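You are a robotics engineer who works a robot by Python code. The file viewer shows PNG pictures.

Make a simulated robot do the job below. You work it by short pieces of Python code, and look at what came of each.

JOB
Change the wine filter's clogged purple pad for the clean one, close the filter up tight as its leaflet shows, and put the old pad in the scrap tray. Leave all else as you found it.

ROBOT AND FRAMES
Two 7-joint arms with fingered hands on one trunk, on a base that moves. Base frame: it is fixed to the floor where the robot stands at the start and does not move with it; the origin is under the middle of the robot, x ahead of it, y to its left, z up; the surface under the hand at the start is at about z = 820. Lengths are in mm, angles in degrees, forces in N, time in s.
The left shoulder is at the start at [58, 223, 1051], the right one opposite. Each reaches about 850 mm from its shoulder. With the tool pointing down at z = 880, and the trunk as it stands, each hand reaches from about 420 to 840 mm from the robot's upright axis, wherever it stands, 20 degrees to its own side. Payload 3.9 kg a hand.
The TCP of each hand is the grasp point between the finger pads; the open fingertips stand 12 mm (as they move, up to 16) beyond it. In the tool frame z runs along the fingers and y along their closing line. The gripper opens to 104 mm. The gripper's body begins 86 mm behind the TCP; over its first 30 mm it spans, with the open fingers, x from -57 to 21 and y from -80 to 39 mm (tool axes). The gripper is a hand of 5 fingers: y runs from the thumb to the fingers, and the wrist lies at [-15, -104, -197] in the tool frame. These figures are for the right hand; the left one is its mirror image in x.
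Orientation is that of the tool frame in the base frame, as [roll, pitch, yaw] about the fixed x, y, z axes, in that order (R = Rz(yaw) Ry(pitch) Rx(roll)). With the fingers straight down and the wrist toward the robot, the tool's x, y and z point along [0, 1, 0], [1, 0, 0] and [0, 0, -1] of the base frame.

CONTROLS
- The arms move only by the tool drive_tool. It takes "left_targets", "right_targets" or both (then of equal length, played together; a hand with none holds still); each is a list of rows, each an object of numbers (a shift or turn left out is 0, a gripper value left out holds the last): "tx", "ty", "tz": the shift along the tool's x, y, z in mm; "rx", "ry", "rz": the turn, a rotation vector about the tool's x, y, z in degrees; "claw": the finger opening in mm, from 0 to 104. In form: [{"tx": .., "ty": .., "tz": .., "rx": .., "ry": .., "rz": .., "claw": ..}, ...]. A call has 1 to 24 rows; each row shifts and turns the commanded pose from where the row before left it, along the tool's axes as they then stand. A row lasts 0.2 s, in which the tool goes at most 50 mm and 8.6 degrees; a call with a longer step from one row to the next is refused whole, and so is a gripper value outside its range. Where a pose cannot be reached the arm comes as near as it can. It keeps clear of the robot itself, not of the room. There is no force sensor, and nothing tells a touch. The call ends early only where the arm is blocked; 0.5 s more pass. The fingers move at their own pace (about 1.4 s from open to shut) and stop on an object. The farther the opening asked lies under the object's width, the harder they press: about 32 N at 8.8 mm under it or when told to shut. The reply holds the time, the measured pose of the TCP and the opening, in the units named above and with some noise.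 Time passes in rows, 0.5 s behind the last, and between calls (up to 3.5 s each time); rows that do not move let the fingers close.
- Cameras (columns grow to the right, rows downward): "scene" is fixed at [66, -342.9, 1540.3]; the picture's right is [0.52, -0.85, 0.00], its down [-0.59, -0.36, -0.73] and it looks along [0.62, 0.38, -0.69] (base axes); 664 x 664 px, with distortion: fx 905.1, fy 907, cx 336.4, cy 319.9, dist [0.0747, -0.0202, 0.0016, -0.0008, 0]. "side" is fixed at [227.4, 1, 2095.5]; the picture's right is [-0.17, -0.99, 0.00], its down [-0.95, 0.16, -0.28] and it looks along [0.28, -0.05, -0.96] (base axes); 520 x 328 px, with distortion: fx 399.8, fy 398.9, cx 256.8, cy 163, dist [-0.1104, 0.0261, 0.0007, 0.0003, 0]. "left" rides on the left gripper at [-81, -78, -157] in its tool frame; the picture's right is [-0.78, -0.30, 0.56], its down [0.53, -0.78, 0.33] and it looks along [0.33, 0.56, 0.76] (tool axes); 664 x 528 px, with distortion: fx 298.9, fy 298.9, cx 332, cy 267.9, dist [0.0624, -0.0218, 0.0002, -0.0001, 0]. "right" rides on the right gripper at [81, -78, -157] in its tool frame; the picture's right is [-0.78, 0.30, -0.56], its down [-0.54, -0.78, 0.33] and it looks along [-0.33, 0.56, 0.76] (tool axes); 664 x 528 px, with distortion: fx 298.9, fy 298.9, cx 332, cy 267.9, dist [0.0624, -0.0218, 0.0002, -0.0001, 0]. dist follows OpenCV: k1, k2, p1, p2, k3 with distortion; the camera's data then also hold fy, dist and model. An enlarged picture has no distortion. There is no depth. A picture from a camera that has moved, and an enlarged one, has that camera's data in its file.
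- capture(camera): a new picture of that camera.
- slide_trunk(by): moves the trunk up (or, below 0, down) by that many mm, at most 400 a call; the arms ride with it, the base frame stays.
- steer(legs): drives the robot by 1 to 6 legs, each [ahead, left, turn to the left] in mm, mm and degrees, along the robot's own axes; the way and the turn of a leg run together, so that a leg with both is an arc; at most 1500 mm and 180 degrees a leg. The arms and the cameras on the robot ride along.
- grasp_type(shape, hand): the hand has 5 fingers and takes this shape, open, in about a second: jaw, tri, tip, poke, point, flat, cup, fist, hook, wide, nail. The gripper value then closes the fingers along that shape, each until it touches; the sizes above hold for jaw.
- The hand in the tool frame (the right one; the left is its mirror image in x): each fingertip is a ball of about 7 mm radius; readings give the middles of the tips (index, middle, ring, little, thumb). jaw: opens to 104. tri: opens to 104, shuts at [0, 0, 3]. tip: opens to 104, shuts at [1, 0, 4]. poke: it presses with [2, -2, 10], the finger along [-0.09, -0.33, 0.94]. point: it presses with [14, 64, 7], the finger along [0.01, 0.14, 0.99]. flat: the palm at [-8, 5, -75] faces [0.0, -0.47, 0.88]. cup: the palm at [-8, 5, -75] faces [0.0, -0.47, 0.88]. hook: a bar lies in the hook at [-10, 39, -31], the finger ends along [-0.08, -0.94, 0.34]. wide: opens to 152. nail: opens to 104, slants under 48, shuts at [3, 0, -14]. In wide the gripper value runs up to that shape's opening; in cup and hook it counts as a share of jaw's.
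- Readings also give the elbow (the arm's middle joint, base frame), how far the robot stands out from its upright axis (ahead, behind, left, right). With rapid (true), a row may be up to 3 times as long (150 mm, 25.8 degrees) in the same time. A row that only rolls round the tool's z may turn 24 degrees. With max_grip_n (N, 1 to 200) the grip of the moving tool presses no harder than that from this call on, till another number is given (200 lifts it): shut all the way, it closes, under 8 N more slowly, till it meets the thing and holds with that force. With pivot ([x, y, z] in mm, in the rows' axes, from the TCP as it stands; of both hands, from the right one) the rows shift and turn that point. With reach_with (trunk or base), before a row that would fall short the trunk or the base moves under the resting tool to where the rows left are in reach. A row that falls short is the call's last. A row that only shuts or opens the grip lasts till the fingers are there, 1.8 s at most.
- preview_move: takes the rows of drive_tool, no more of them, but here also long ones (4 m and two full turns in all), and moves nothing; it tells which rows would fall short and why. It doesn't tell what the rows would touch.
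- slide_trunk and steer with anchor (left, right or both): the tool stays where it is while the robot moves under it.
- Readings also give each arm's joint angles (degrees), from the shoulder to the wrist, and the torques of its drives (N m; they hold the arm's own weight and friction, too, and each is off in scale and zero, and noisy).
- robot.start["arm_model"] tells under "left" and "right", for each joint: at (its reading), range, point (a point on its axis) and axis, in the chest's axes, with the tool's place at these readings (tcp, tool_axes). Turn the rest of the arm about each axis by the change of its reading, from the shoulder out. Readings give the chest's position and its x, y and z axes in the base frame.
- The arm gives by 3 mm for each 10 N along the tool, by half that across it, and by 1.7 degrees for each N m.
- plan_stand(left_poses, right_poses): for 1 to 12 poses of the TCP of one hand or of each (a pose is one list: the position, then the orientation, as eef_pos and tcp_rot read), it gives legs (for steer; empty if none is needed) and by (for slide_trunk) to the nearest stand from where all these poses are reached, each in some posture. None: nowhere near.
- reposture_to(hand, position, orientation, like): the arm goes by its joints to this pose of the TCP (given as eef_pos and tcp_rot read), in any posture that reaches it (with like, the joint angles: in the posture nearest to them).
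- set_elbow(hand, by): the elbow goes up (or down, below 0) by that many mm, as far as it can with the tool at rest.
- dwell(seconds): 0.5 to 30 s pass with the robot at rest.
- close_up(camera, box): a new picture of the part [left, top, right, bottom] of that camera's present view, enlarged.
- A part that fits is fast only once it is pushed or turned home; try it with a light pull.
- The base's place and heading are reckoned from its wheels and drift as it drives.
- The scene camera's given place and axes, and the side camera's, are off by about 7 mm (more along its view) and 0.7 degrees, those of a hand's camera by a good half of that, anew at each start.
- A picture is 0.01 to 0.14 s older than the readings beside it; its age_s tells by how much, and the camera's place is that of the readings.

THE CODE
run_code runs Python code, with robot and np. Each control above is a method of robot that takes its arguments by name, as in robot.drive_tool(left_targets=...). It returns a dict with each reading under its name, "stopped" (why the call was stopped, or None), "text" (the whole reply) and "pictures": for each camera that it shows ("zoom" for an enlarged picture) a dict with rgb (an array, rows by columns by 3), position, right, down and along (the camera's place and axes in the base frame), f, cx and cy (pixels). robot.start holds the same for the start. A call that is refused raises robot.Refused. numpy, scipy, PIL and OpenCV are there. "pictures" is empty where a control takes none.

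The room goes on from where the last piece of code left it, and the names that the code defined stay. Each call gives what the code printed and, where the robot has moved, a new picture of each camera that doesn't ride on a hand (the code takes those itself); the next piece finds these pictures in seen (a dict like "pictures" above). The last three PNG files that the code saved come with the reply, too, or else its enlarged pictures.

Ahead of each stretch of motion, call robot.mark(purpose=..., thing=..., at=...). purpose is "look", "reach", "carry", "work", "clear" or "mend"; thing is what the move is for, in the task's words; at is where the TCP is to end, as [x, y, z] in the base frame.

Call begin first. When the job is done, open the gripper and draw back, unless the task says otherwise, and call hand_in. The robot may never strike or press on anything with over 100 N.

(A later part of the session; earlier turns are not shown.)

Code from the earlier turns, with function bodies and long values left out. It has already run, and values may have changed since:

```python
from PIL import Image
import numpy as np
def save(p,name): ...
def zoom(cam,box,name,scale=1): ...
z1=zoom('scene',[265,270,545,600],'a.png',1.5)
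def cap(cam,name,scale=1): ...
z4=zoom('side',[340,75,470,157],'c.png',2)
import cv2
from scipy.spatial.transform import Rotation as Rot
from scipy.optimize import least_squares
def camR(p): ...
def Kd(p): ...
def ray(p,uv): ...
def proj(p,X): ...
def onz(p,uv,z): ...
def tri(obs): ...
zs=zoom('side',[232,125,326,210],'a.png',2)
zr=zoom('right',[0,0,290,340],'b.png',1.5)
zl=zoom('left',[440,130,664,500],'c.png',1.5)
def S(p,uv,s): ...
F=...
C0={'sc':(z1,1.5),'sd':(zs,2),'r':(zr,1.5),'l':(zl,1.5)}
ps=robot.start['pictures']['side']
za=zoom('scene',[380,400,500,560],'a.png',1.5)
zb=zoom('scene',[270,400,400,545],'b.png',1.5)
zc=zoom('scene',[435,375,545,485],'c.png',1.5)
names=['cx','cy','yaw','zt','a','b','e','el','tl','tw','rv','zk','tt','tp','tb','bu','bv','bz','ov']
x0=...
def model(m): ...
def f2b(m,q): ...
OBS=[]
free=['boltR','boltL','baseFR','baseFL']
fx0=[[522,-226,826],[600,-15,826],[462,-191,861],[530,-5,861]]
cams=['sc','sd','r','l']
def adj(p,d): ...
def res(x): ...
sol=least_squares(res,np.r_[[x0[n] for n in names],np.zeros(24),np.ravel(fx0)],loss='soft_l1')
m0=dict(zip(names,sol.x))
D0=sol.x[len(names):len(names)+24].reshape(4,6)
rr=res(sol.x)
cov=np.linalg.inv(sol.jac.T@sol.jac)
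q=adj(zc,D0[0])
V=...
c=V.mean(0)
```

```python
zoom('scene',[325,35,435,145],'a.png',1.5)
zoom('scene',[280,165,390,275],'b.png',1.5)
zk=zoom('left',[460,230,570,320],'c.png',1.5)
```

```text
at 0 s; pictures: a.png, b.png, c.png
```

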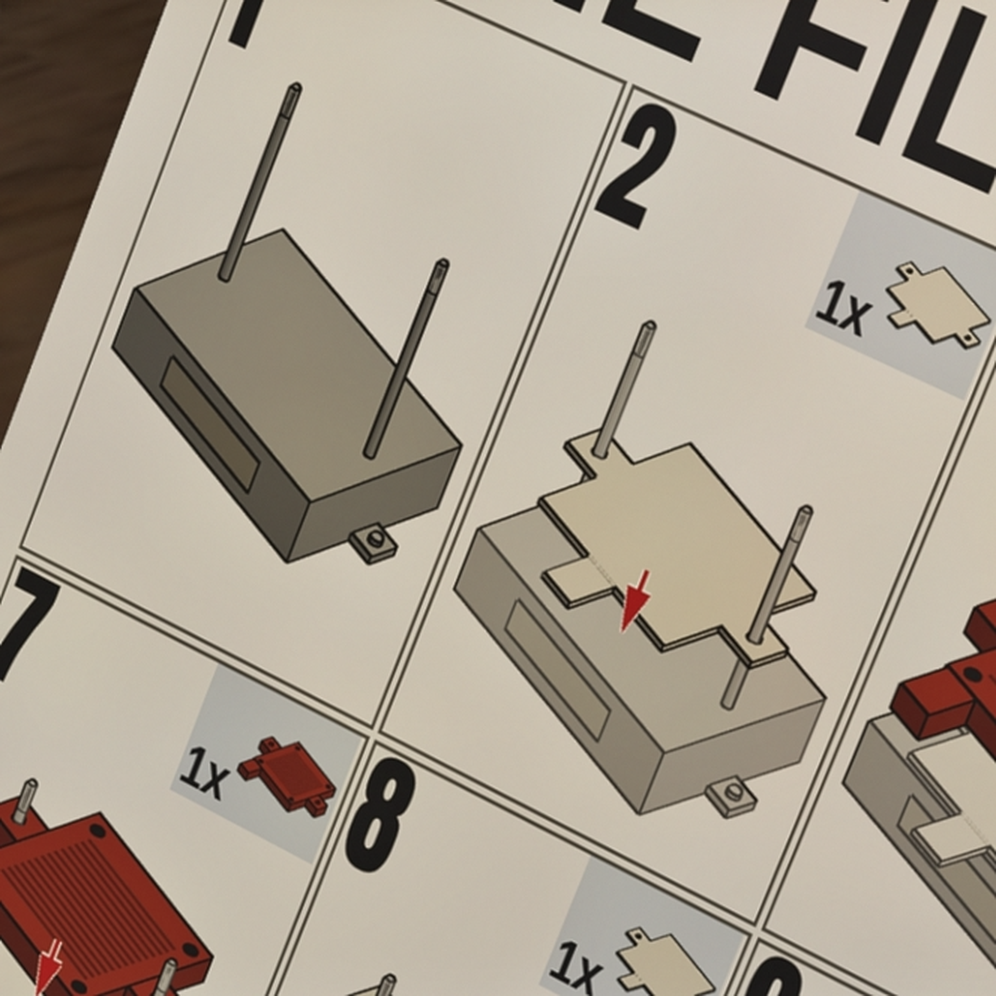

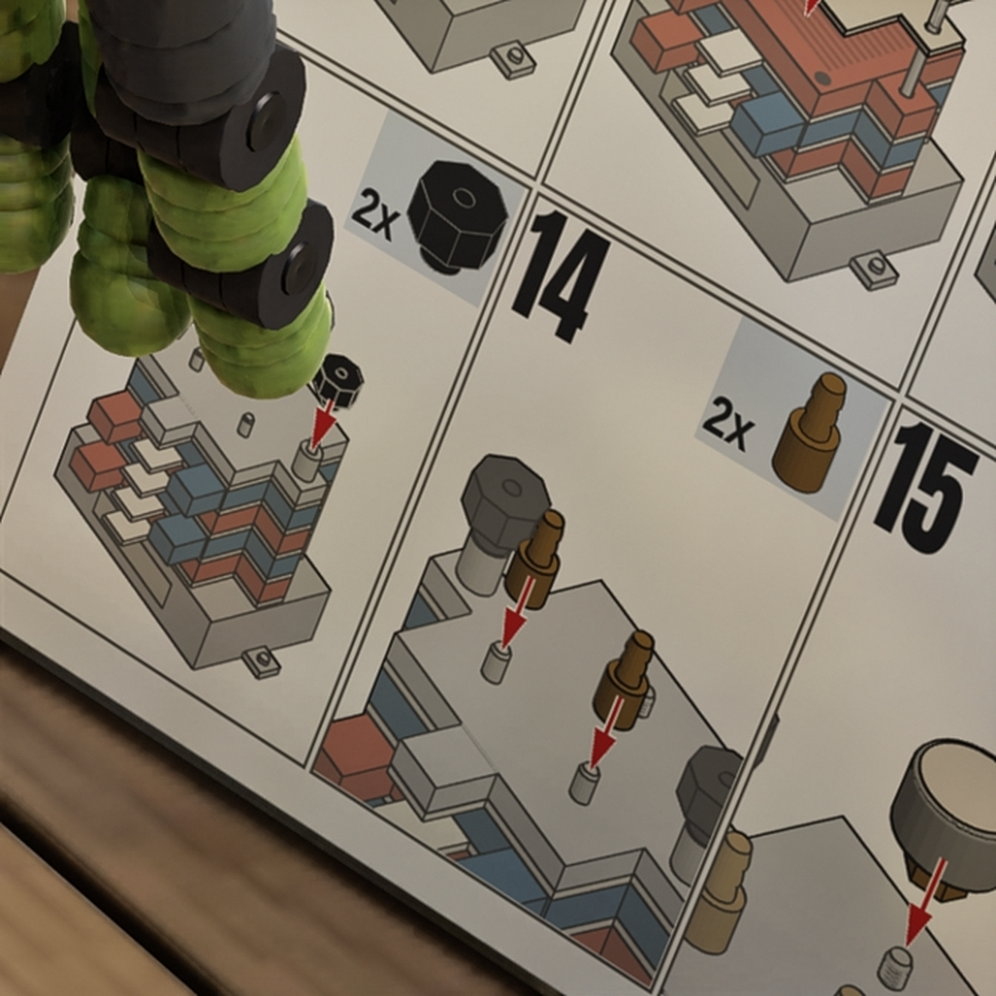

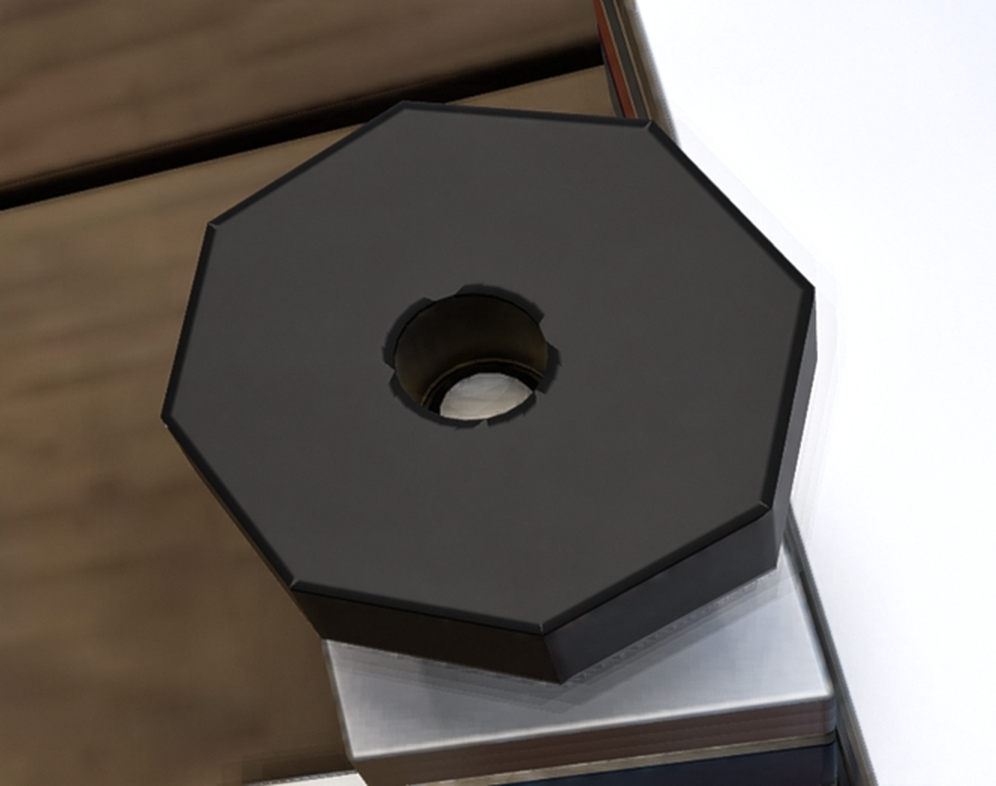

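```python
AM=robot.start['arm_model']
def rv2R(v):
    return cv2.Rodrigues(np.array(v,float))[0]
def fk(h,q,chest,full=False):
    A=AM[h]; R=np.eye(3); t=np.zeros(3); P=[];W=[]
    for i in range(7):
        w=np.array(A['axis'][i]); w=w/np.linalg.norm(w); p=np.array(A['point'][i])
        P.append(R@p+t); W.append(R@w)
        Ri=rv2R(w*np.radians(q[i]-A['at'][i])); t=R@(p-Ri@p)+t; R=R@Ri
    cp,cR=chest
    pos=cp+cR@(R@np.array(A['tcp'])+t); Rt=cR@R@np.array(A['tool_axes']).T
    if full: return pos,Rt,(cR@np.array(P).T).T+cp,(cR@np.array(W).T).T
    return pos,Rt
def chest_of(r): return np.array(r['chest position'],float),np.array(r['chest axes'],float).T
def ik(h,pos,R,q0,chest,it=60,margin=2):
    lo,hi=np.array(AM[h]['range']).T; lo=lo+margin; hi=hi-margin; q=np.clip(np.array(q0,float),lo,hi)
    for k in range(it):
        p,Rt,P,W=fk(h,q,chest,True)
        e=np.r_[(pos-p)/200,cv2.Rodrigues(R@Rt.T)[0].ravel()]
        if np.linalg.norm(e)<1e-3: break
        J=np.r_[np.cross(W,p-P).T/200,W.T]
        act=np.ones(7)
        for _ in range(3):
            Ja=J*act; dq=np.degrees(Ja.T@np.linalg.solve(Ja@Ja.T+2e-3*np.eye(6),e))
            bad=((q<=lo+1e-6)&(dq<0))|((q>=hi-1e-6)&(dq>0))
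            if not bad.any(): break
            act[bad]=0
        q=np.clip(q+dq/max(1,np.abs(dq).max()/15),lo,hi)
    return q,np.linalg.norm(e)
def Rz(a): return Rot.from_euler('z',a,degrees=True).as_matrix()
def Rx(a): return Rot.from_euler('x',a,degrees=True).as_matrix()
def Ry(a): return Rot.from_euler('y',a,degrees=True).as_matrix()
RD=np.array([[0,1,0],[1,0,0],[0,0,-1]],float).T
def down(yaw): return Rz(yaw)@RD   # yaw = heading of tool y
ch0=chest_of(robot.start)
for h in('left','right'): print(fk(h,AM[h]['at'],ch0)[0],robot.start[h+'_eef_pos'])
KN={'left':f2b(m0,(0,81.2,992)),'right':f2b(m0,(0,-81.2,992))}
for dz in(0,120,200):
  ch=(ch0[0]+[0,0,dz],ch0[1])
  for h in('left','right'):
    q,e=ik(h,KN[h],down(0),AM[h]['at'],ch); out=[]
    for s in(1,-1):
        qq=q.copy(); y=0
        while abs(y)<300:
            q2,e2=ik(h,KN[h],down(y+s*10),qq,ch)
            if e2>5e-3: break
            qq=q2;y+=s*10
        out.append((y,qq.round()))
    print(dz,h,q.round(),round(e,4),out)
```

```text
[ 599.2   62.4 1027.8] [600.8, 61.8, 1028.1]
[ 470.6 -278.1 1039.4] [473.2, -279.1, 1038.8]
0 left [  90.   -3.  -48.   78.   31. -109.   51.] 0.0 [(70, array([ 120.,  -21., -104.,   32.,   85., -113.,  113.])), (-110, array([ 103.,   -8.,  -38.,   27.,   81., -105.,  -71.]))]
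0 right [  90.   42.  -50.  110. -120.  104. -128.] 0.0 [(40, array([ 102.,   53.,  -67.,  102.,  -90.,   77., -170.])), (-130, array([ 137.,    7., -140.,   62.,  -48.,  113.,  -20.]))]
120 left [  76.    1.  -54.   84.   24. -101.   55.] 0.0002 [(70, array([ 102.,  -16.,  -91.,   43.,   63., -113.,  123.])), (-120, array([  93.,   -8.,  -48.,   24.,   86., -100.,  -86.]))]
120 right [  74.   46.  -54.  116. -131.   92. -125.] 0.0006 [(40, array([  87.,   56.,  -70.,  107., -100.,   65., -170.])), (-300, array([ 139.,   44., -143.,   99.,  -37.,   33.,  138.]))]
200 left [ 68.   3. -57.  83.  19. -93.  56.] 0.0 [(70, array([  87.,  -17.,  -76.,   42.,   37., -113.,  120.])), (-120, array([ 88.,  -9., -55.,  21.,  88., -94., -93.]))]
200 right [  64.   47.  -57.  115. -140.   84. -124.] 0.0004 [(40, array([  79.,   56.,  -75.,  106., -107.,   55., -170.])), (-300, array([ 110.,   53., -115.,   98.,  -69.,   38.,  153.]))]
at 0 s; pictures: none, as the robot has not moved
```

```python
YAW=m0['yaw']; RF=Rz(YAW); U=RF[:,0]; Vv=RF[:,1]; Z=np.array([0,0,1.])
def fb(u,v,z): return f2b(m0,(u,v,z))
def frame(y,z):
    y=np.array(y,float);z=np.array(z,float);y/=np.linalg.norm(y);z/=np.linalg.norm(z);return np.array([np.cross(y,z),y,z]).T
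def flat(psi): return frame(-Z,Rz(psi)@U)
def rackR(s,tau): return frame(s*Vv,-Z*np.cos(np.radians(tau))+U*np.sin(np.radians(tau)))
def earR(h,t):
    s=1 if h=='right' else -1
    return frame(U,-Z*np.cos(np.radians(t))+s*Vv*np.sin(np.radians(t)))
def follow(h,q,poses,ch,verbose=True):
    out=[]
    for name,p,R in poses:
        p0,R0=fk(h,q,ch); rv=Rot.from_matrix(R@R0.T).as_rotvec()
        n=int(max(np.linalg.norm(p-p0)/30,np.degrees(np.linalg.norm(rv))/8,1))+1; worst=0
        for k in range(1,n+1):
            q,e=ik(h,p0+(p-p0)*k/n,rv2R(rv*k/n)@R0,q,ch); worst=max(worst,e)
        P=fk(h,q,ch,True)[2]
        if verbose: print('  ',name,q.round(),'err %.3f worst %.3f'%(e,worst),'elbow',P[3].round(),'wrist',P[5].round())
    return q
for dz in(60,150):
    ch=(ch0[0]+[0,0,dz],ch0[1]); print('dz',dz)
    qL=follow('left',AM['left']['at'],[('knob',KN['left'],down(0)),('ear',fb(0,88,911),earR('left',20)),('up',fb(0,88,1000),earR('left',20)),('park',fb(-30,260+88,829),earR('left',20))],ch)
    qR=follow('right',AM['right']['at'],[('knob',KN['right'],down(0)),('ear',fb(0,-88,911),earR('right',20)),('up',fb(0,-88,1000),earR('right',20)),('park',fb(-30,260-88,829),earR('right',20))],ch)
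    for s,tau,psi in[(1,0,0),(1,25,-25),(-1,40,40)]:
        print(' opt',s,tau,psi)
        mid=frame(-Vv,-Z+U)
        seq=[('mid',fb(-100,0,1050),mid),('tab',fb(-95,0,901),flat(psi)),('tabup',fb(-95,0,1000),flat(psi)),('tray',fb(-130,-470,860),flat(0)),('rack',fb(250,-381,985),rackR(s,tau)),('rackup',fb(250,-381,1050),rackR(s,tau)),('tabup',fb(-95,0,1000),flat(psi))]
        follow('right',qR,seq,ch)
```

```text
dz 60
   knob [  83.   -1.  -51.   82.   28. -106.   53.] err 0.000 worst 0.000 elbow [ 375.  203. 1026.] wrist [ 485.  -28. 1189.]
   ear [ 66.  10. -41.  86.  44. -81.  34.] err 0.000 worst 0.000 elbow [338. 265. 942.] wrist [ 523.   77. 1091.]
   up [ 76.   8. -38.  85.  48. -89.  36.] err 0.000 worst 0.000 elbow [364. 254. 993.] wrist [ 523.   77. 1180.]
   park [ 60.  29. -27.  67.  64. -72.  -3.] err 0.000 worst 0.000 elbow [295. 373. 938.] wrist [ 586.  331. 1009.]
   knob [  82.   44.  -52.  114. -125.   99. -127.] err 0.000 worst 0.000 elbow [ 295. -442. 1046.] wrist [ 428. -210. 1189.]
   ear [  62.   52.  -48.  121. -137.   84.  -99.] err 0.000 worst 0.000 elbow [ 236. -472.  990.] wrist [ 404. -241. 1091.]
   up [  74.   49.  -44.  119. -127.   95. -101.] err 0.000 worst 0.000 elbow [ 267. -463. 1026.] wrist [ 404. -241. 1180.]
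   park [  69.    9.  -68.   88. -159.   84.  -87.] err 0.000 worst 0.000 elbow [ 343. -257.  950.] wrist [ 467.   13. 1009.]
 opt 1 0 0
   mid [ 138.   -0. -115.  102.  -78.  113.   32.] err 0.000 worst 0.001 elbow [ 320. -205. 1306.] wrist [ 363.   67. 1179.]
   tab [ 119.    1. -128.  123. -126.   92.  149.] err 0.000 worst 0.000 elbow [ 371. -214. 1207.] wrist [ 293.   -2. 1005.]
   tabup [ 132.    7. -118.  126. -114.   92.  139.] err 0.000 worst 0.000 elbow [ 340. -248. 1275.] wrist [ 293.   -2. 1104.]
   tray [ 109.  145. -130.  140. -161.   30.   48.] err 0.000 worst 0.478 elbow [-195. -424. 1052.] wrist [  95. -430.  964.]
   rack [ 107.   39. -117.    4.  -27.   95.   79.] err 0.426 worst 0.426 elbow [ 323. -415. 1135.] wrist [ 558. -604. 1166.]
   rackup [ 114.   37. -143.    4.   -4.   99.   79.] err 0.479 worst 0.479 elbow [ 321. -413. 1161.] wrist [ 555. -596. 1221.]
   tabup [ 113.  -21. -145.    4.  -47.  110.   57.] err 1.242 worst 1.242 elbow [ 355.  -95. 1165.] wrist [ 630.   14. 1232.]
 opt 1 25 -25
   mid [ 138.   -0. -115.  102.  -78.  113.   32.] err 0.000 worst 0.001 elbow [ 320. -205. 1306.] wrist [ 363.   67. 1179.]
   tab [ 122.  -10. -130.  104. -101.   92.  156.] err 0.000 worst 0.000 elbow [ 359. -151. 1217.] wrist [ 345.   66. 1005.]
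   tabup [ 133.   -5. -121.  107.  -93.   96.  147.] err 0.000 worst 0.000 elbow [ 334. -180. 1281.] wrist [ 345.   66. 1104.]
   tray [ 109.  145. -130.  140. -161.   30.   48.] err 0.000 worst 0.406 elbow [-195. -424. 1052.] wrist [  95. -430.  964.]
   rack [ 107.   41. -108.    4.  -33.   84.   64.] err 0.096 worst 0.096 elbow [ 316. -424. 1136.] wrist [ 543. -623. 1165.]
   rackup [ 115.   40. -130.    4.  -15.   87.   67.] err 0.135 worst 0.135 elbow [ 313. -422. 1164.] wrist [ 538. -617. 1224.]
   tabup [ 109.  -21. -145.    4.  -57.  113.   83.] err 1.062 worst 1.062 elbow [ 359.  -95. 1142.] wrist [ 638.   14. 1187.]
 opt -1 40 40
   mid [ 138.   -0. -115.  102.  -78.  113.   32.] err 0.000 worst 0.001 elbow [ 320. -205. 1306.] wrist [ 363.   67. 1179.]
   tab [  99.   41. -114.  139. -162.   74.   97.] err 0.032 worst 0.032 elbow [ 318. -423. 1100.] wrist [ 285. -135. 1013.]
   tabup [ 120.   41. -111.  142. -142.   71.   96.] err 0.022 worst 0.022 elbow [ 304. -425. 1191.] wrist [ 286. -135. 1106.]
   tray [ 109.  145. -130.  140. -161.   30.   48.] err 0.000 worst 0.408 elbow [-195. -424. 1052.] wrist [  95. -430.  964.]
   rack [ 109.   53. -103.   68. -135.   84.  -37.] err 0.000 worst 0.000 elbow [ 271. -472. 1140.] wrist [ 568. -417. 1126.]
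   rackup [ 115.   51. -102.   65. -133.   88.  -43.] err 0.000 worst 0.000 elbow [ 271. -467. 1165.] wrist [ 568. -417. 1191.]
   tabup [  97.   44.  -88.  142. -143.   82.   82.] err 0.022 worst 0.022 elbow [ 307. -437. 1100.] wrist [ 286. -135. 1106.]
dz 150
   knob [ 73.   2. -55.  84.  23. -98.  55.] err 0.000 worst 0.000 elbow [ 357.  216. 1063.] wrist [ 485.  -28. 1189.]
   ear [ 60.  12. -47.  83.  43. -68.  33.] err 0.000 worst 0.000 elbow [ 315.  278. 1002.] wrist [ 523.   77. 1091.]
   up [ 68.  12. -44.  86.  47. -79.  36.] err 0.000 worst 0.000 elbow [ 341.  275. 1041.] wrist [ 523.   77. 1180.]
   park [ 57.  28. -34.  58.  69. -59. -11.] err 0.000 worst 0.000 elbow [ 285.  368. 1012.] wrist [ 586.  331. 1009.]
   knob [  71.   47.  -55.  116. -135.   89. -125.] err 0.000 worst 0.000 elbow [ 270. -451. 1094.] wrist [ 428. -210. 1189.]
   ear [  51.   52.  -51.  117. -148.   73.  -97.] err 0.000 worst 0.000 elbow [ 211. -471. 1047.] wrist [ 404. -241. 1091.]
   up [  62.   52.  -47.  121. -137.   84.  -99.] err 0.000 worst 0.000 elbow [ 236. -471. 1078.] wrist [ 404. -241. 1180.]
   park [  66.    9.  -77.   80. -162.   72.  -80.] err 0.000 worst 0.000 elbow [ 332. -258. 1022.] wrist [ 467.   13. 1009.]
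 opt 1 0 0
   mid [ 124.   -1. -117.  104.  -87.  113.   41.] err 0.000 worst 0.001 elbow [ 360. -199. 1325.] wrist [ 363.   67. 1179.]
   tab [  99.    4. -129.  114. -142.   98.  146.] err 0.000 worst 0.000 elbow [ 386. -228. 1184.] wrist [ 293.   -2. 1005.]
   tabup [ 111.    8. -119.  123. -131.  101.  141.] err 0.000 worst 0.000 elbow [ 381. -251. 1254.] wrist [ 293.   -2. 1104.]
   tray [ 121.  145. -145.  127. -162.   23.   40.] err 0.069 worst 0.365 elbow [-181. -421. 1090.] wrist [  98. -445.  974.]
   rack [  98.   38. -141.    4.    0.   90.   72.] err 0.414 worst 0.414 elbow [ 323. -417. 1178.] wrist [ 561. -604. 1172.]
   rackup [ 105.   38. -143.    4.   -1.   94.   75.] err 0.430 worst 0.430 elbow [ 324. -416. 1210.] wrist [ 562. -602. 1233.]
   tabup [ 100.  -21. -145.    4.  -54.  101.   63.] err 1.270 worst 1.270 elbow [ 360.  -95. 1185.] wrist [ 643.   14. 1186.]
 opt 1 25 -25
   mid [ 124.   -1. -117.  104.  -87.  113.   41.] err 0.000 worst 0.001 elbow [ 360. -199. 1325.] wrist [ 363.   67. 1179.]
   tab [ 101.   -7. -128.   96. -118.  100.  156.] err 0.000 worst 0.000 elbow [ 382. -170. 1192.] wrist [ 345.   66. 1005.]
   tabup [ 112.   -2. -119.  104. -110.  105.  152.] err 0.000 worst 0.000 elbow [ 379. -192. 1260.] wrist [ 345.   66. 1104.]
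   tray [ 121.  145. -145.  127. -162.   23.   40.] err 0.069 worst 0.352 elbow [-181. -421. 1090.] wrist [  98. -445.  974.]
   rack [  97.   41. -129.    4.   -5.   78.   57.] err 0.088 worst 0.088 elbow [ 315. -426. 1176.] wrist [ 545. -623. 1166.]
   rackup [ 105.   40. -143.    4.    3.   82.   61.] err 0.092 worst 0.092 elbow [ 316. -427. 1209.] wrist [ 546. -623. 1230.]
   tabup [  96.  -21. -145.    4.  -64.  106.   89.] err 1.068 worst 1.068 elbow [ 358.  -95. 1164.] wrist [ 640.   14. 1145.]
 opt -1 40 40
   mid [ 124.   -1. -117.  104.  -87.  113.   41.] err 0.000 worst 0.001 elbow [ 360. -199. 1325.] wrist [ 363.   67. 1179.]
   tab [ 114.   11. -145.  129. -162.   70.  135.] err 0.164 worst 0.164 elbow [ 376. -273. 1266.] wrist [ 289. -100. 1032.]
   tabup [ 131.   17. -145.  139. -162.   64.  135.] err 0.047 worst 0.047 elbow [ 336. -307. 1351.] wrist [ 283. -128. 1113.]
   tray [ 121.  145. -145.  127. -162.   23.   40.] err 0.069 worst 0.322 elbow [-181. -421. 1090.] wrist [  98. -445.  974.]
   rack [ 118.   43. -144.   66. -117.   64.  -18.] err 0.000 worst 0.000 elbow [ 299. -437. 1263.] wrist [ 568. -417. 1126.]
   rackup [ 126.   44. -143.   68. -114.   68.  -24.] err 0.000 worst 0.000 elbow [ 284. -442. 1293.] wrist [ 568. -417. 1191.]
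   tabup [  99.   41. -112.  139. -162.   74.   96.] err 0.016 worst 0.016 elbow [ 316. -426. 1189.] wrist [ 283. -136. 1108.]
at 0 s; pictures: none, as the robot has not moved
```

```python
def pose6(p,R): return [float(x) for x in p]+[float(x) for x in Rot.from_matrix(R).as_euler('xyz',degrees=True)]
def ps_(l=None,r=None):
    kw={}
    if l: kw['left_poses']=[pose6(*x) for x in l]
    if r: kw['right_poses']=[pose6(*x) for x in r]
    try: return robot.plan_stand(**kw)['text']
    except Exception as e: return repr(e)
for s,tau in[(-1,0),(-1,10),(-1,15),(-1,20),(1,25),(1,35)]:
    print(s,tau,ps_(r=[(fb(250,-381,985),rackR(s,tau)),(fb(250,-381,1040),rackR(s,tau))]))
for psi in(-20,-10,0,15,30):
    print(psi,ps_(r=[(fb(-97,0,901),flat(psi)),(fb(-97,0,995),flat(psi)),(fb(-130,0,901),flat(psi))]))
print('both',ps_(r=[(fb(-97,0,901),flat(0)),(fb(-97,0,995),flat(0)),(fb(-130,0,901),flat(0)),(fb(250,-381,985),rackR(-1,0)),(fb(250,-381,1040),rackR(-1,0))]))
def rowfor(p0,R0,p1,R1,claw=None):
    t=R0.T@(p1-p0); r=np.degrees(Rot.from_matrix(R0.T@R1).as_rotvec())
    d=dict(tx=t[0],ty=t[1],tz=t[2],rx=r[0],ry=r[1],rz=r[2]); d={k:float(v) for k,v in d.items()}
    if claw is not None: d['claw']=float(claw)
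    return d
def meas(r,h): return np.array(r[h+'_eef_pos'],float),Rot.from_euler('xyz',r[h+'_tcp_rot'],degrees=True).as_matrix()
p0,R0=meas(robot.start,'right')
print(robot.preview_move(right_targets=[rowfor(p0,R0,fb(250,-381,985),rackR(-1,0))])['text'])
```

```text
-1 0 legs: [[225.0, 0.0, 0.0]]
by: 0.0
-1 10 legs: [[150.0, -75.0, 0.0]]
by: 0.0
-1 15 legs: [[150.0, -75.0, 0.0]]
by: 0.0
-1 20 legs: [[150.0, 0.0, 0.0]]
by: 0.0
1 25 legs: [[150.0, -150.0, 0.0]]
by: 0.0
1 35 legs: [[75.0, -150.0, 0.0]]
by: 0.0
-20 legs: []
by: 0.0
-10 legs: []
by: 0.0
0 legs: []
by: 0.0
15 legs: []
by: 0.0
30 legs: []
by: 100.0
both legs: [[150.0, -75.0, 0.0], [0.0, 0.0, 15.0]]
by: 100.0
right hand would fall short: row 1 (row 1: the arm is stretched; short by 38.0 mm and 13.0 degrees; no clear posture reaches the last pose from here; it does with the base 200.0 mm ahead and 0.0 to the left; it does with the tool turned by [-11.0, -28.0, 0.0] degrees about the base axes; with reach_with the robot looks for a place from which the rows are in reach)
right fingertips at the last pose, as now bent (base frame): [[645.0, -619.0, 985.0], [629.0, -614.0, 984.0], [613.0, -608.0, 988.0], [599.0, -601.0, 1007.0], [680.0, -507.0, 986.0]]
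at 0 s; pictures: scene, side
```

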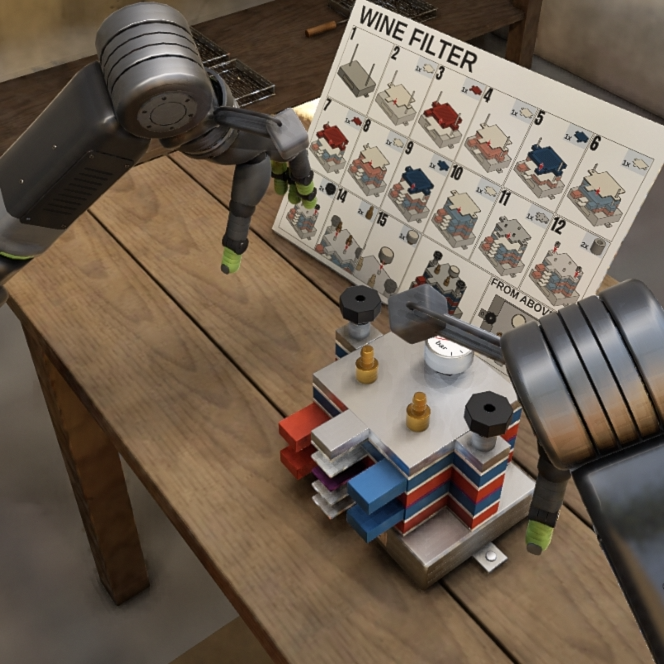

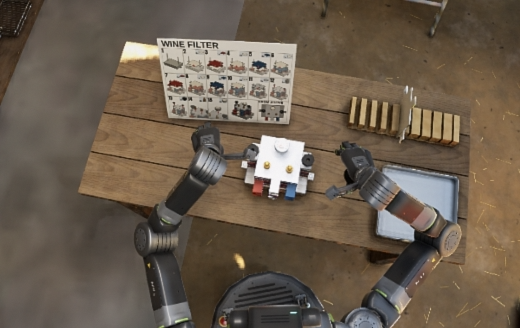

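```python
LAST=robot.start
robot.mark(purpose='reach',thing='left knob of the wine filter',at=[float(x) for x in KN['left']])
r=robot.slide_trunk(by=130,anchor='both'); print(r['text'])
r=robot.grasp_type(shape='tri',hand='left'); LAST=r; print(r['left_fingertips'],r['left_grip_width'])
pl1=cap('left','a.png',1.5)
zoom('scene',[150,80,350,280],'b.png',1.3)
q=adj(zk,D0[3])
V=np.array([onz(*S(q,uv,1.5),m0['zk']) for uv in [(405,102),(651,122),(814,288),(770,511),(543,633),(292,587),(163,417),(210,225)]])
c=V.mean(0); print(c,np.linalg.norm(V-c,axis=1),np.degrees(np.arctan2(*(V-c)[:,1::-1].T)))
```

```text
t: 2.7
left_eef_pos: [601.7, 61.1, 1027.4]
left_tcp_rot: [-179.9, -0.1, 90.0]
left_grip_width: 103.4
left_shape: jaw
left_fingertips: [[-6.2, 58.4, 2.8], [10.7, 59.4, 4.9], [27.8, 60.0, -0.5], [43.0, 56.8, -19.7], [-0.4, -59.0, 1.9]]
left_joint angles: [69.9, 12.7, -48.1, 82.7, 30.9, -95.7, 44.0]
left_joint torques: [17.38, 0.06, 6.06, 3.72, -0.72, 0.66, 0.06]
left_elbow: [323.5, 281.5, 1083.0]
right_eef_pos: [472.6, -279.5, 1037.8]
right_tcp_rot: [-179.8, -0.2, 90.0]
right_grip_width: 103.5
right_shape: jaw
right_fingertips: [[5.7, 58.1, 2.1], [-9.6, 58.8, 3.4], [-28.5, 59.1, -0.2], [-43.1, 57.4, -18.4], [0.6, -59.0, 2.0]]
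right_joint angles: [66.4, 61.4, -49.2, 118.2, -120.5, 87.2, -132.6]
right_joint torques: [11.88, 3.47, 6.46, 1.32, -0.54, -0.53, -0.07]
right_elbow: [177.5, -505.4, 1127.8]
trunk travel left (down, up): [-305.0, 86.0]
robot x, y, heading: [-1.8, 3.0, -0.1]
stands out: [677.0, 365.0, 356.0, 583.0]
chest position: [-20.5, -1.4, 1189.0]
chest axes: [[0.9995, 0.0, -0.0312], [0.0, 1.0, 0.0014], [0.0312, -0.0014, 0.9995]]
[[-7.7, 58.0, 3.4], [9.4, 59.5, 3.9], [25.0, -7.4, -51.0], [35.4, -8.7, -54.9], [-0.4, -59.0, 1.9]] 102.3
[589.2 -42.9 996.8] [18.8 18.7 18.7 18.8 18.7 18.7 18.7 18.7] [ -20.8  -65.3 -110.5 -156.   159.4  114.5   69.3   24.5]
at 4 s; pictures: scene, side, a.png, b.png
```

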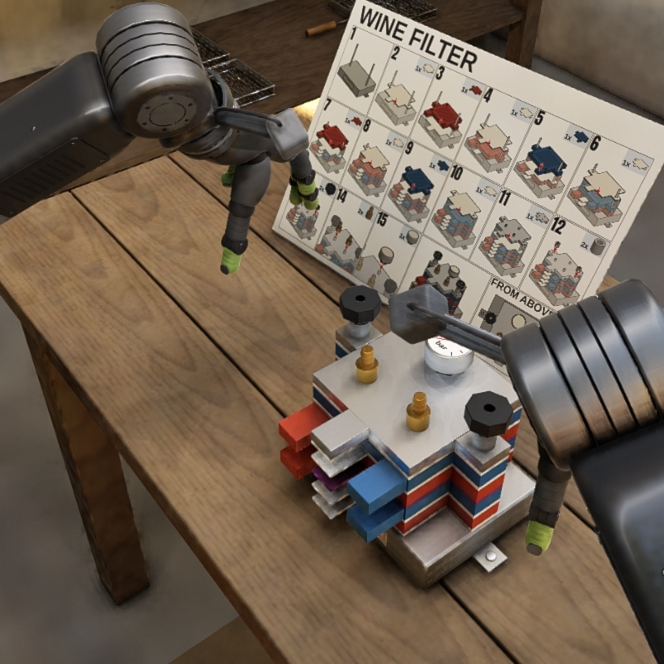

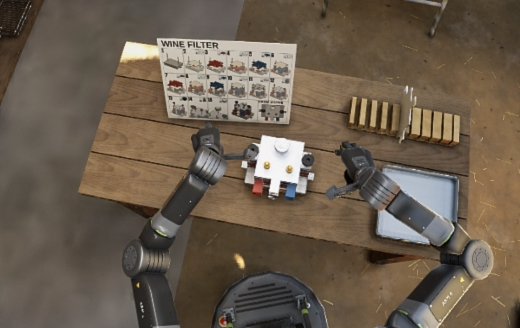

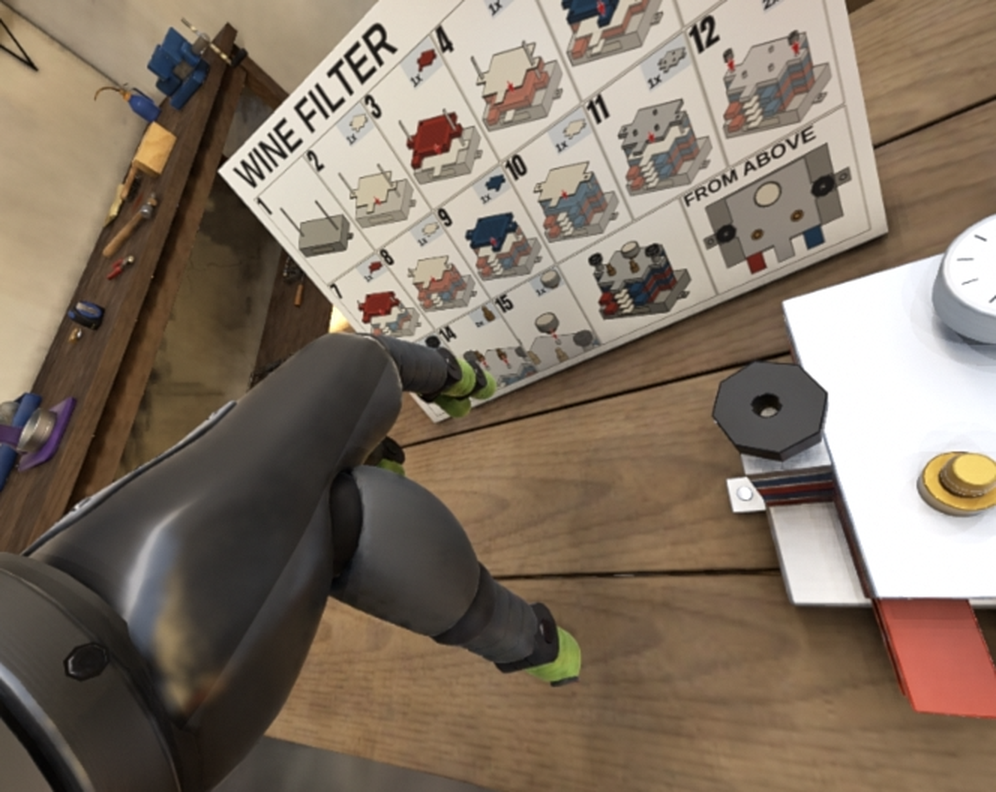

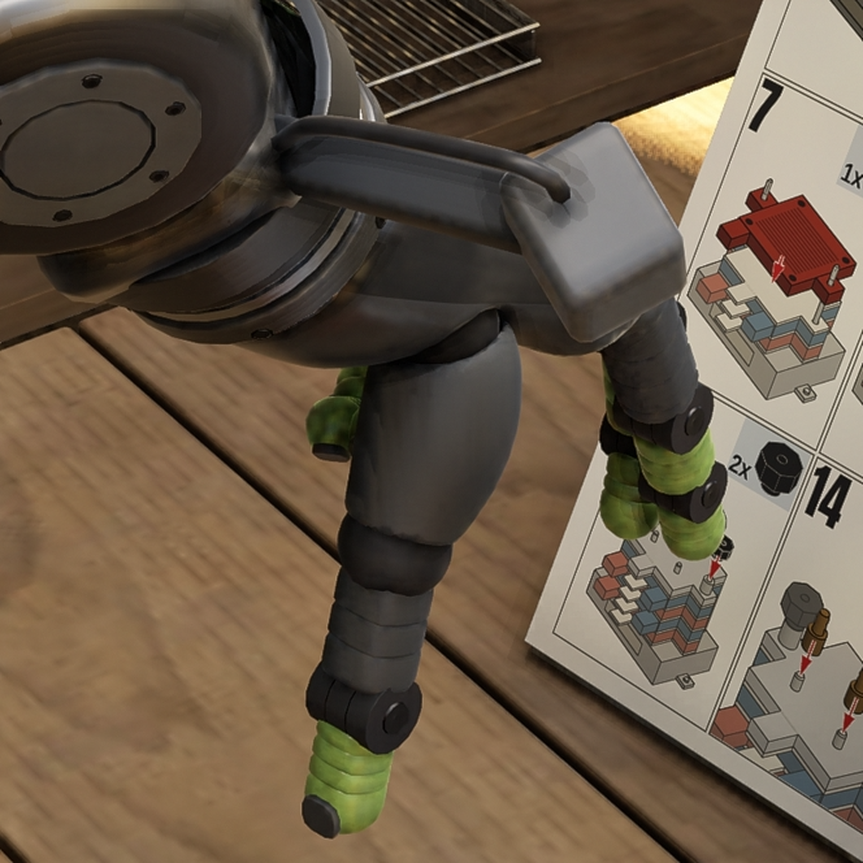

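```python
from PIL import ImageDraw
CAMD={}   # corrections in each camera's own axes
for c,n,p,d in zip(cams,['scene','side','right','left'],[z1,zs,zr,zl],D0):
    Rc=camR(p); CAMD[n]=np.r_[Rc@d[:3],Rc@d[3:]]
def cor(p,cam,d=None):
    d=CAMD[cam] if d is None else d; Rc=camR(p)
    return adj(p,np.r_[Rc.T@d[:3],Rc.T@d[3:]])
def tipsW(r,h):
    p,R=meas(r,h); return p+np.array(r[h+'_fingertips'])@R.T
def show(p,cam,name,scale=1.5,balls=(),lines=(),pts=()):
    q=cor(p,cam); im=Image.fromarray(np.asarray(p['rgb']).astype(np.uint8)); im=im.resize((int(im.width*scale),int(im.height*scale)),Image.LANCZOS); d=ImageDraw.Draw(im)
    T=lambda X:(proj(q,X)+.5)*scale-.5
    for X in balls:
        v=X-q['position']; v/=np.linalg.norm(v); a=np.cross(v,[0.3,0.2,1]); a/=np.linalg.norm(a); b=np.cross(v,a)
        t=np.linspace(0,2*np.pi,40)[:,None]; d.line([tuple(x) for x in T(X+7*(a*np.cos(t)+b*np.sin(t)))],fill=(255,0,255),width=1)
    for L in lines:
        L=np.array(L,float)
        if ((L-q['position'])@q['along']).min()>10: d.line([tuple(x) for x in T(L)],fill=(0,255,255),width=1)
    for X in pts:
        x,y=T(X)[0]; d.line([x-5,y,x+5,y],fill=(255,255,0)); d.line([x,y-5,x,y+5],fill=(255,255,0))
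    im.save(name)
def zoomat(cam,X,half,ref=None):
    ref=ref or robot.capture(camera=cam)['pictures'][cam]
    q=cor(ref,cam); uv=proj(q,X)[0]; H,W=ref['rgb'].shape[:2]
    hp=half*ref['f']/((np.array(X)-q['position'])@q['along']); hw=max(hp*W/H,W/12.); hh=hw*H/W
    hw=min(hw,W/2); hh=min(hh,H/2)
    cx=np.clip(uv[0],hw,W-hw); cy=np.clip(uv[1],hh,H-hh)
    return robot.close_up(camera=cam,box=[int(cx-hw),int(cy-hh),int(cx+hw),int(cy+hh)])['pictures']['zoom']
TL=tipsW(LAST,'left'); TR=tipsW(LAST,'right')
pa=zoomat('scene',(TL[0]+TL[4])/2,65); show(pa,'scene','a.png',balls=TL[[0,1,4]])
pb=zoomat('left',(TL[0]+TL[4])/2-[20,0,0],70); show(pb,'left','b.png',balls=TL[[0,1,4]])
pcc=zoomat('scene',TR[4],30); show(pcc,'scene','c.png',balls=TR[[4]])
ch=chest_of(LAST)
for h in('left','right'):
    q,e=ik(h,KN[h],down(0),LAST[h+'_joint angles'],ch)
    for s in(1,-1):
        qq=q.copy(); y=0
        while abs(y)<300:
            q2,e2=ik(h,KN[h],down(y+s*10),qq,ch)
            if e2>5e-3: break
            qq=q2;y+=s*10
            if y%30==0: print(h,y,qq.round())
        print(h,'limit',y)
```

```text
left 30 [  72.  -10.  -55.   61.   14. -105.   75.]
left 60 [  83.  -21.  -61.   33.   21. -109.  100.]
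left limit 60
left -30 [ 69.   5. -52.  73.  41. -80.  21.]
left -60 [ 72.   5. -49.  63.  62. -76. -17.]
left -90 [ 79.  -2. -47.  38.  78. -84. -58.]
left limit -100
right 30 [  67.   47.  -55.  100. -114.   72. -164.]
right limit 30
right -30 [  69.   35.  -59.  103. -144.  106. -102.]
right -60 [  87.   30.  -83.   93. -127.  113.  -66.]
right -90 [  99.   21. -101.   77. -104.  113.  -39.]
right -120 [ 103.   13. -114.   59.  -81.  113.  -20.]
right -150 [ 105.    5. -132.   40.  -53.  113.   -6.]
right limit -160
at 4 s; pictures: a.png, b.png, c.png
```

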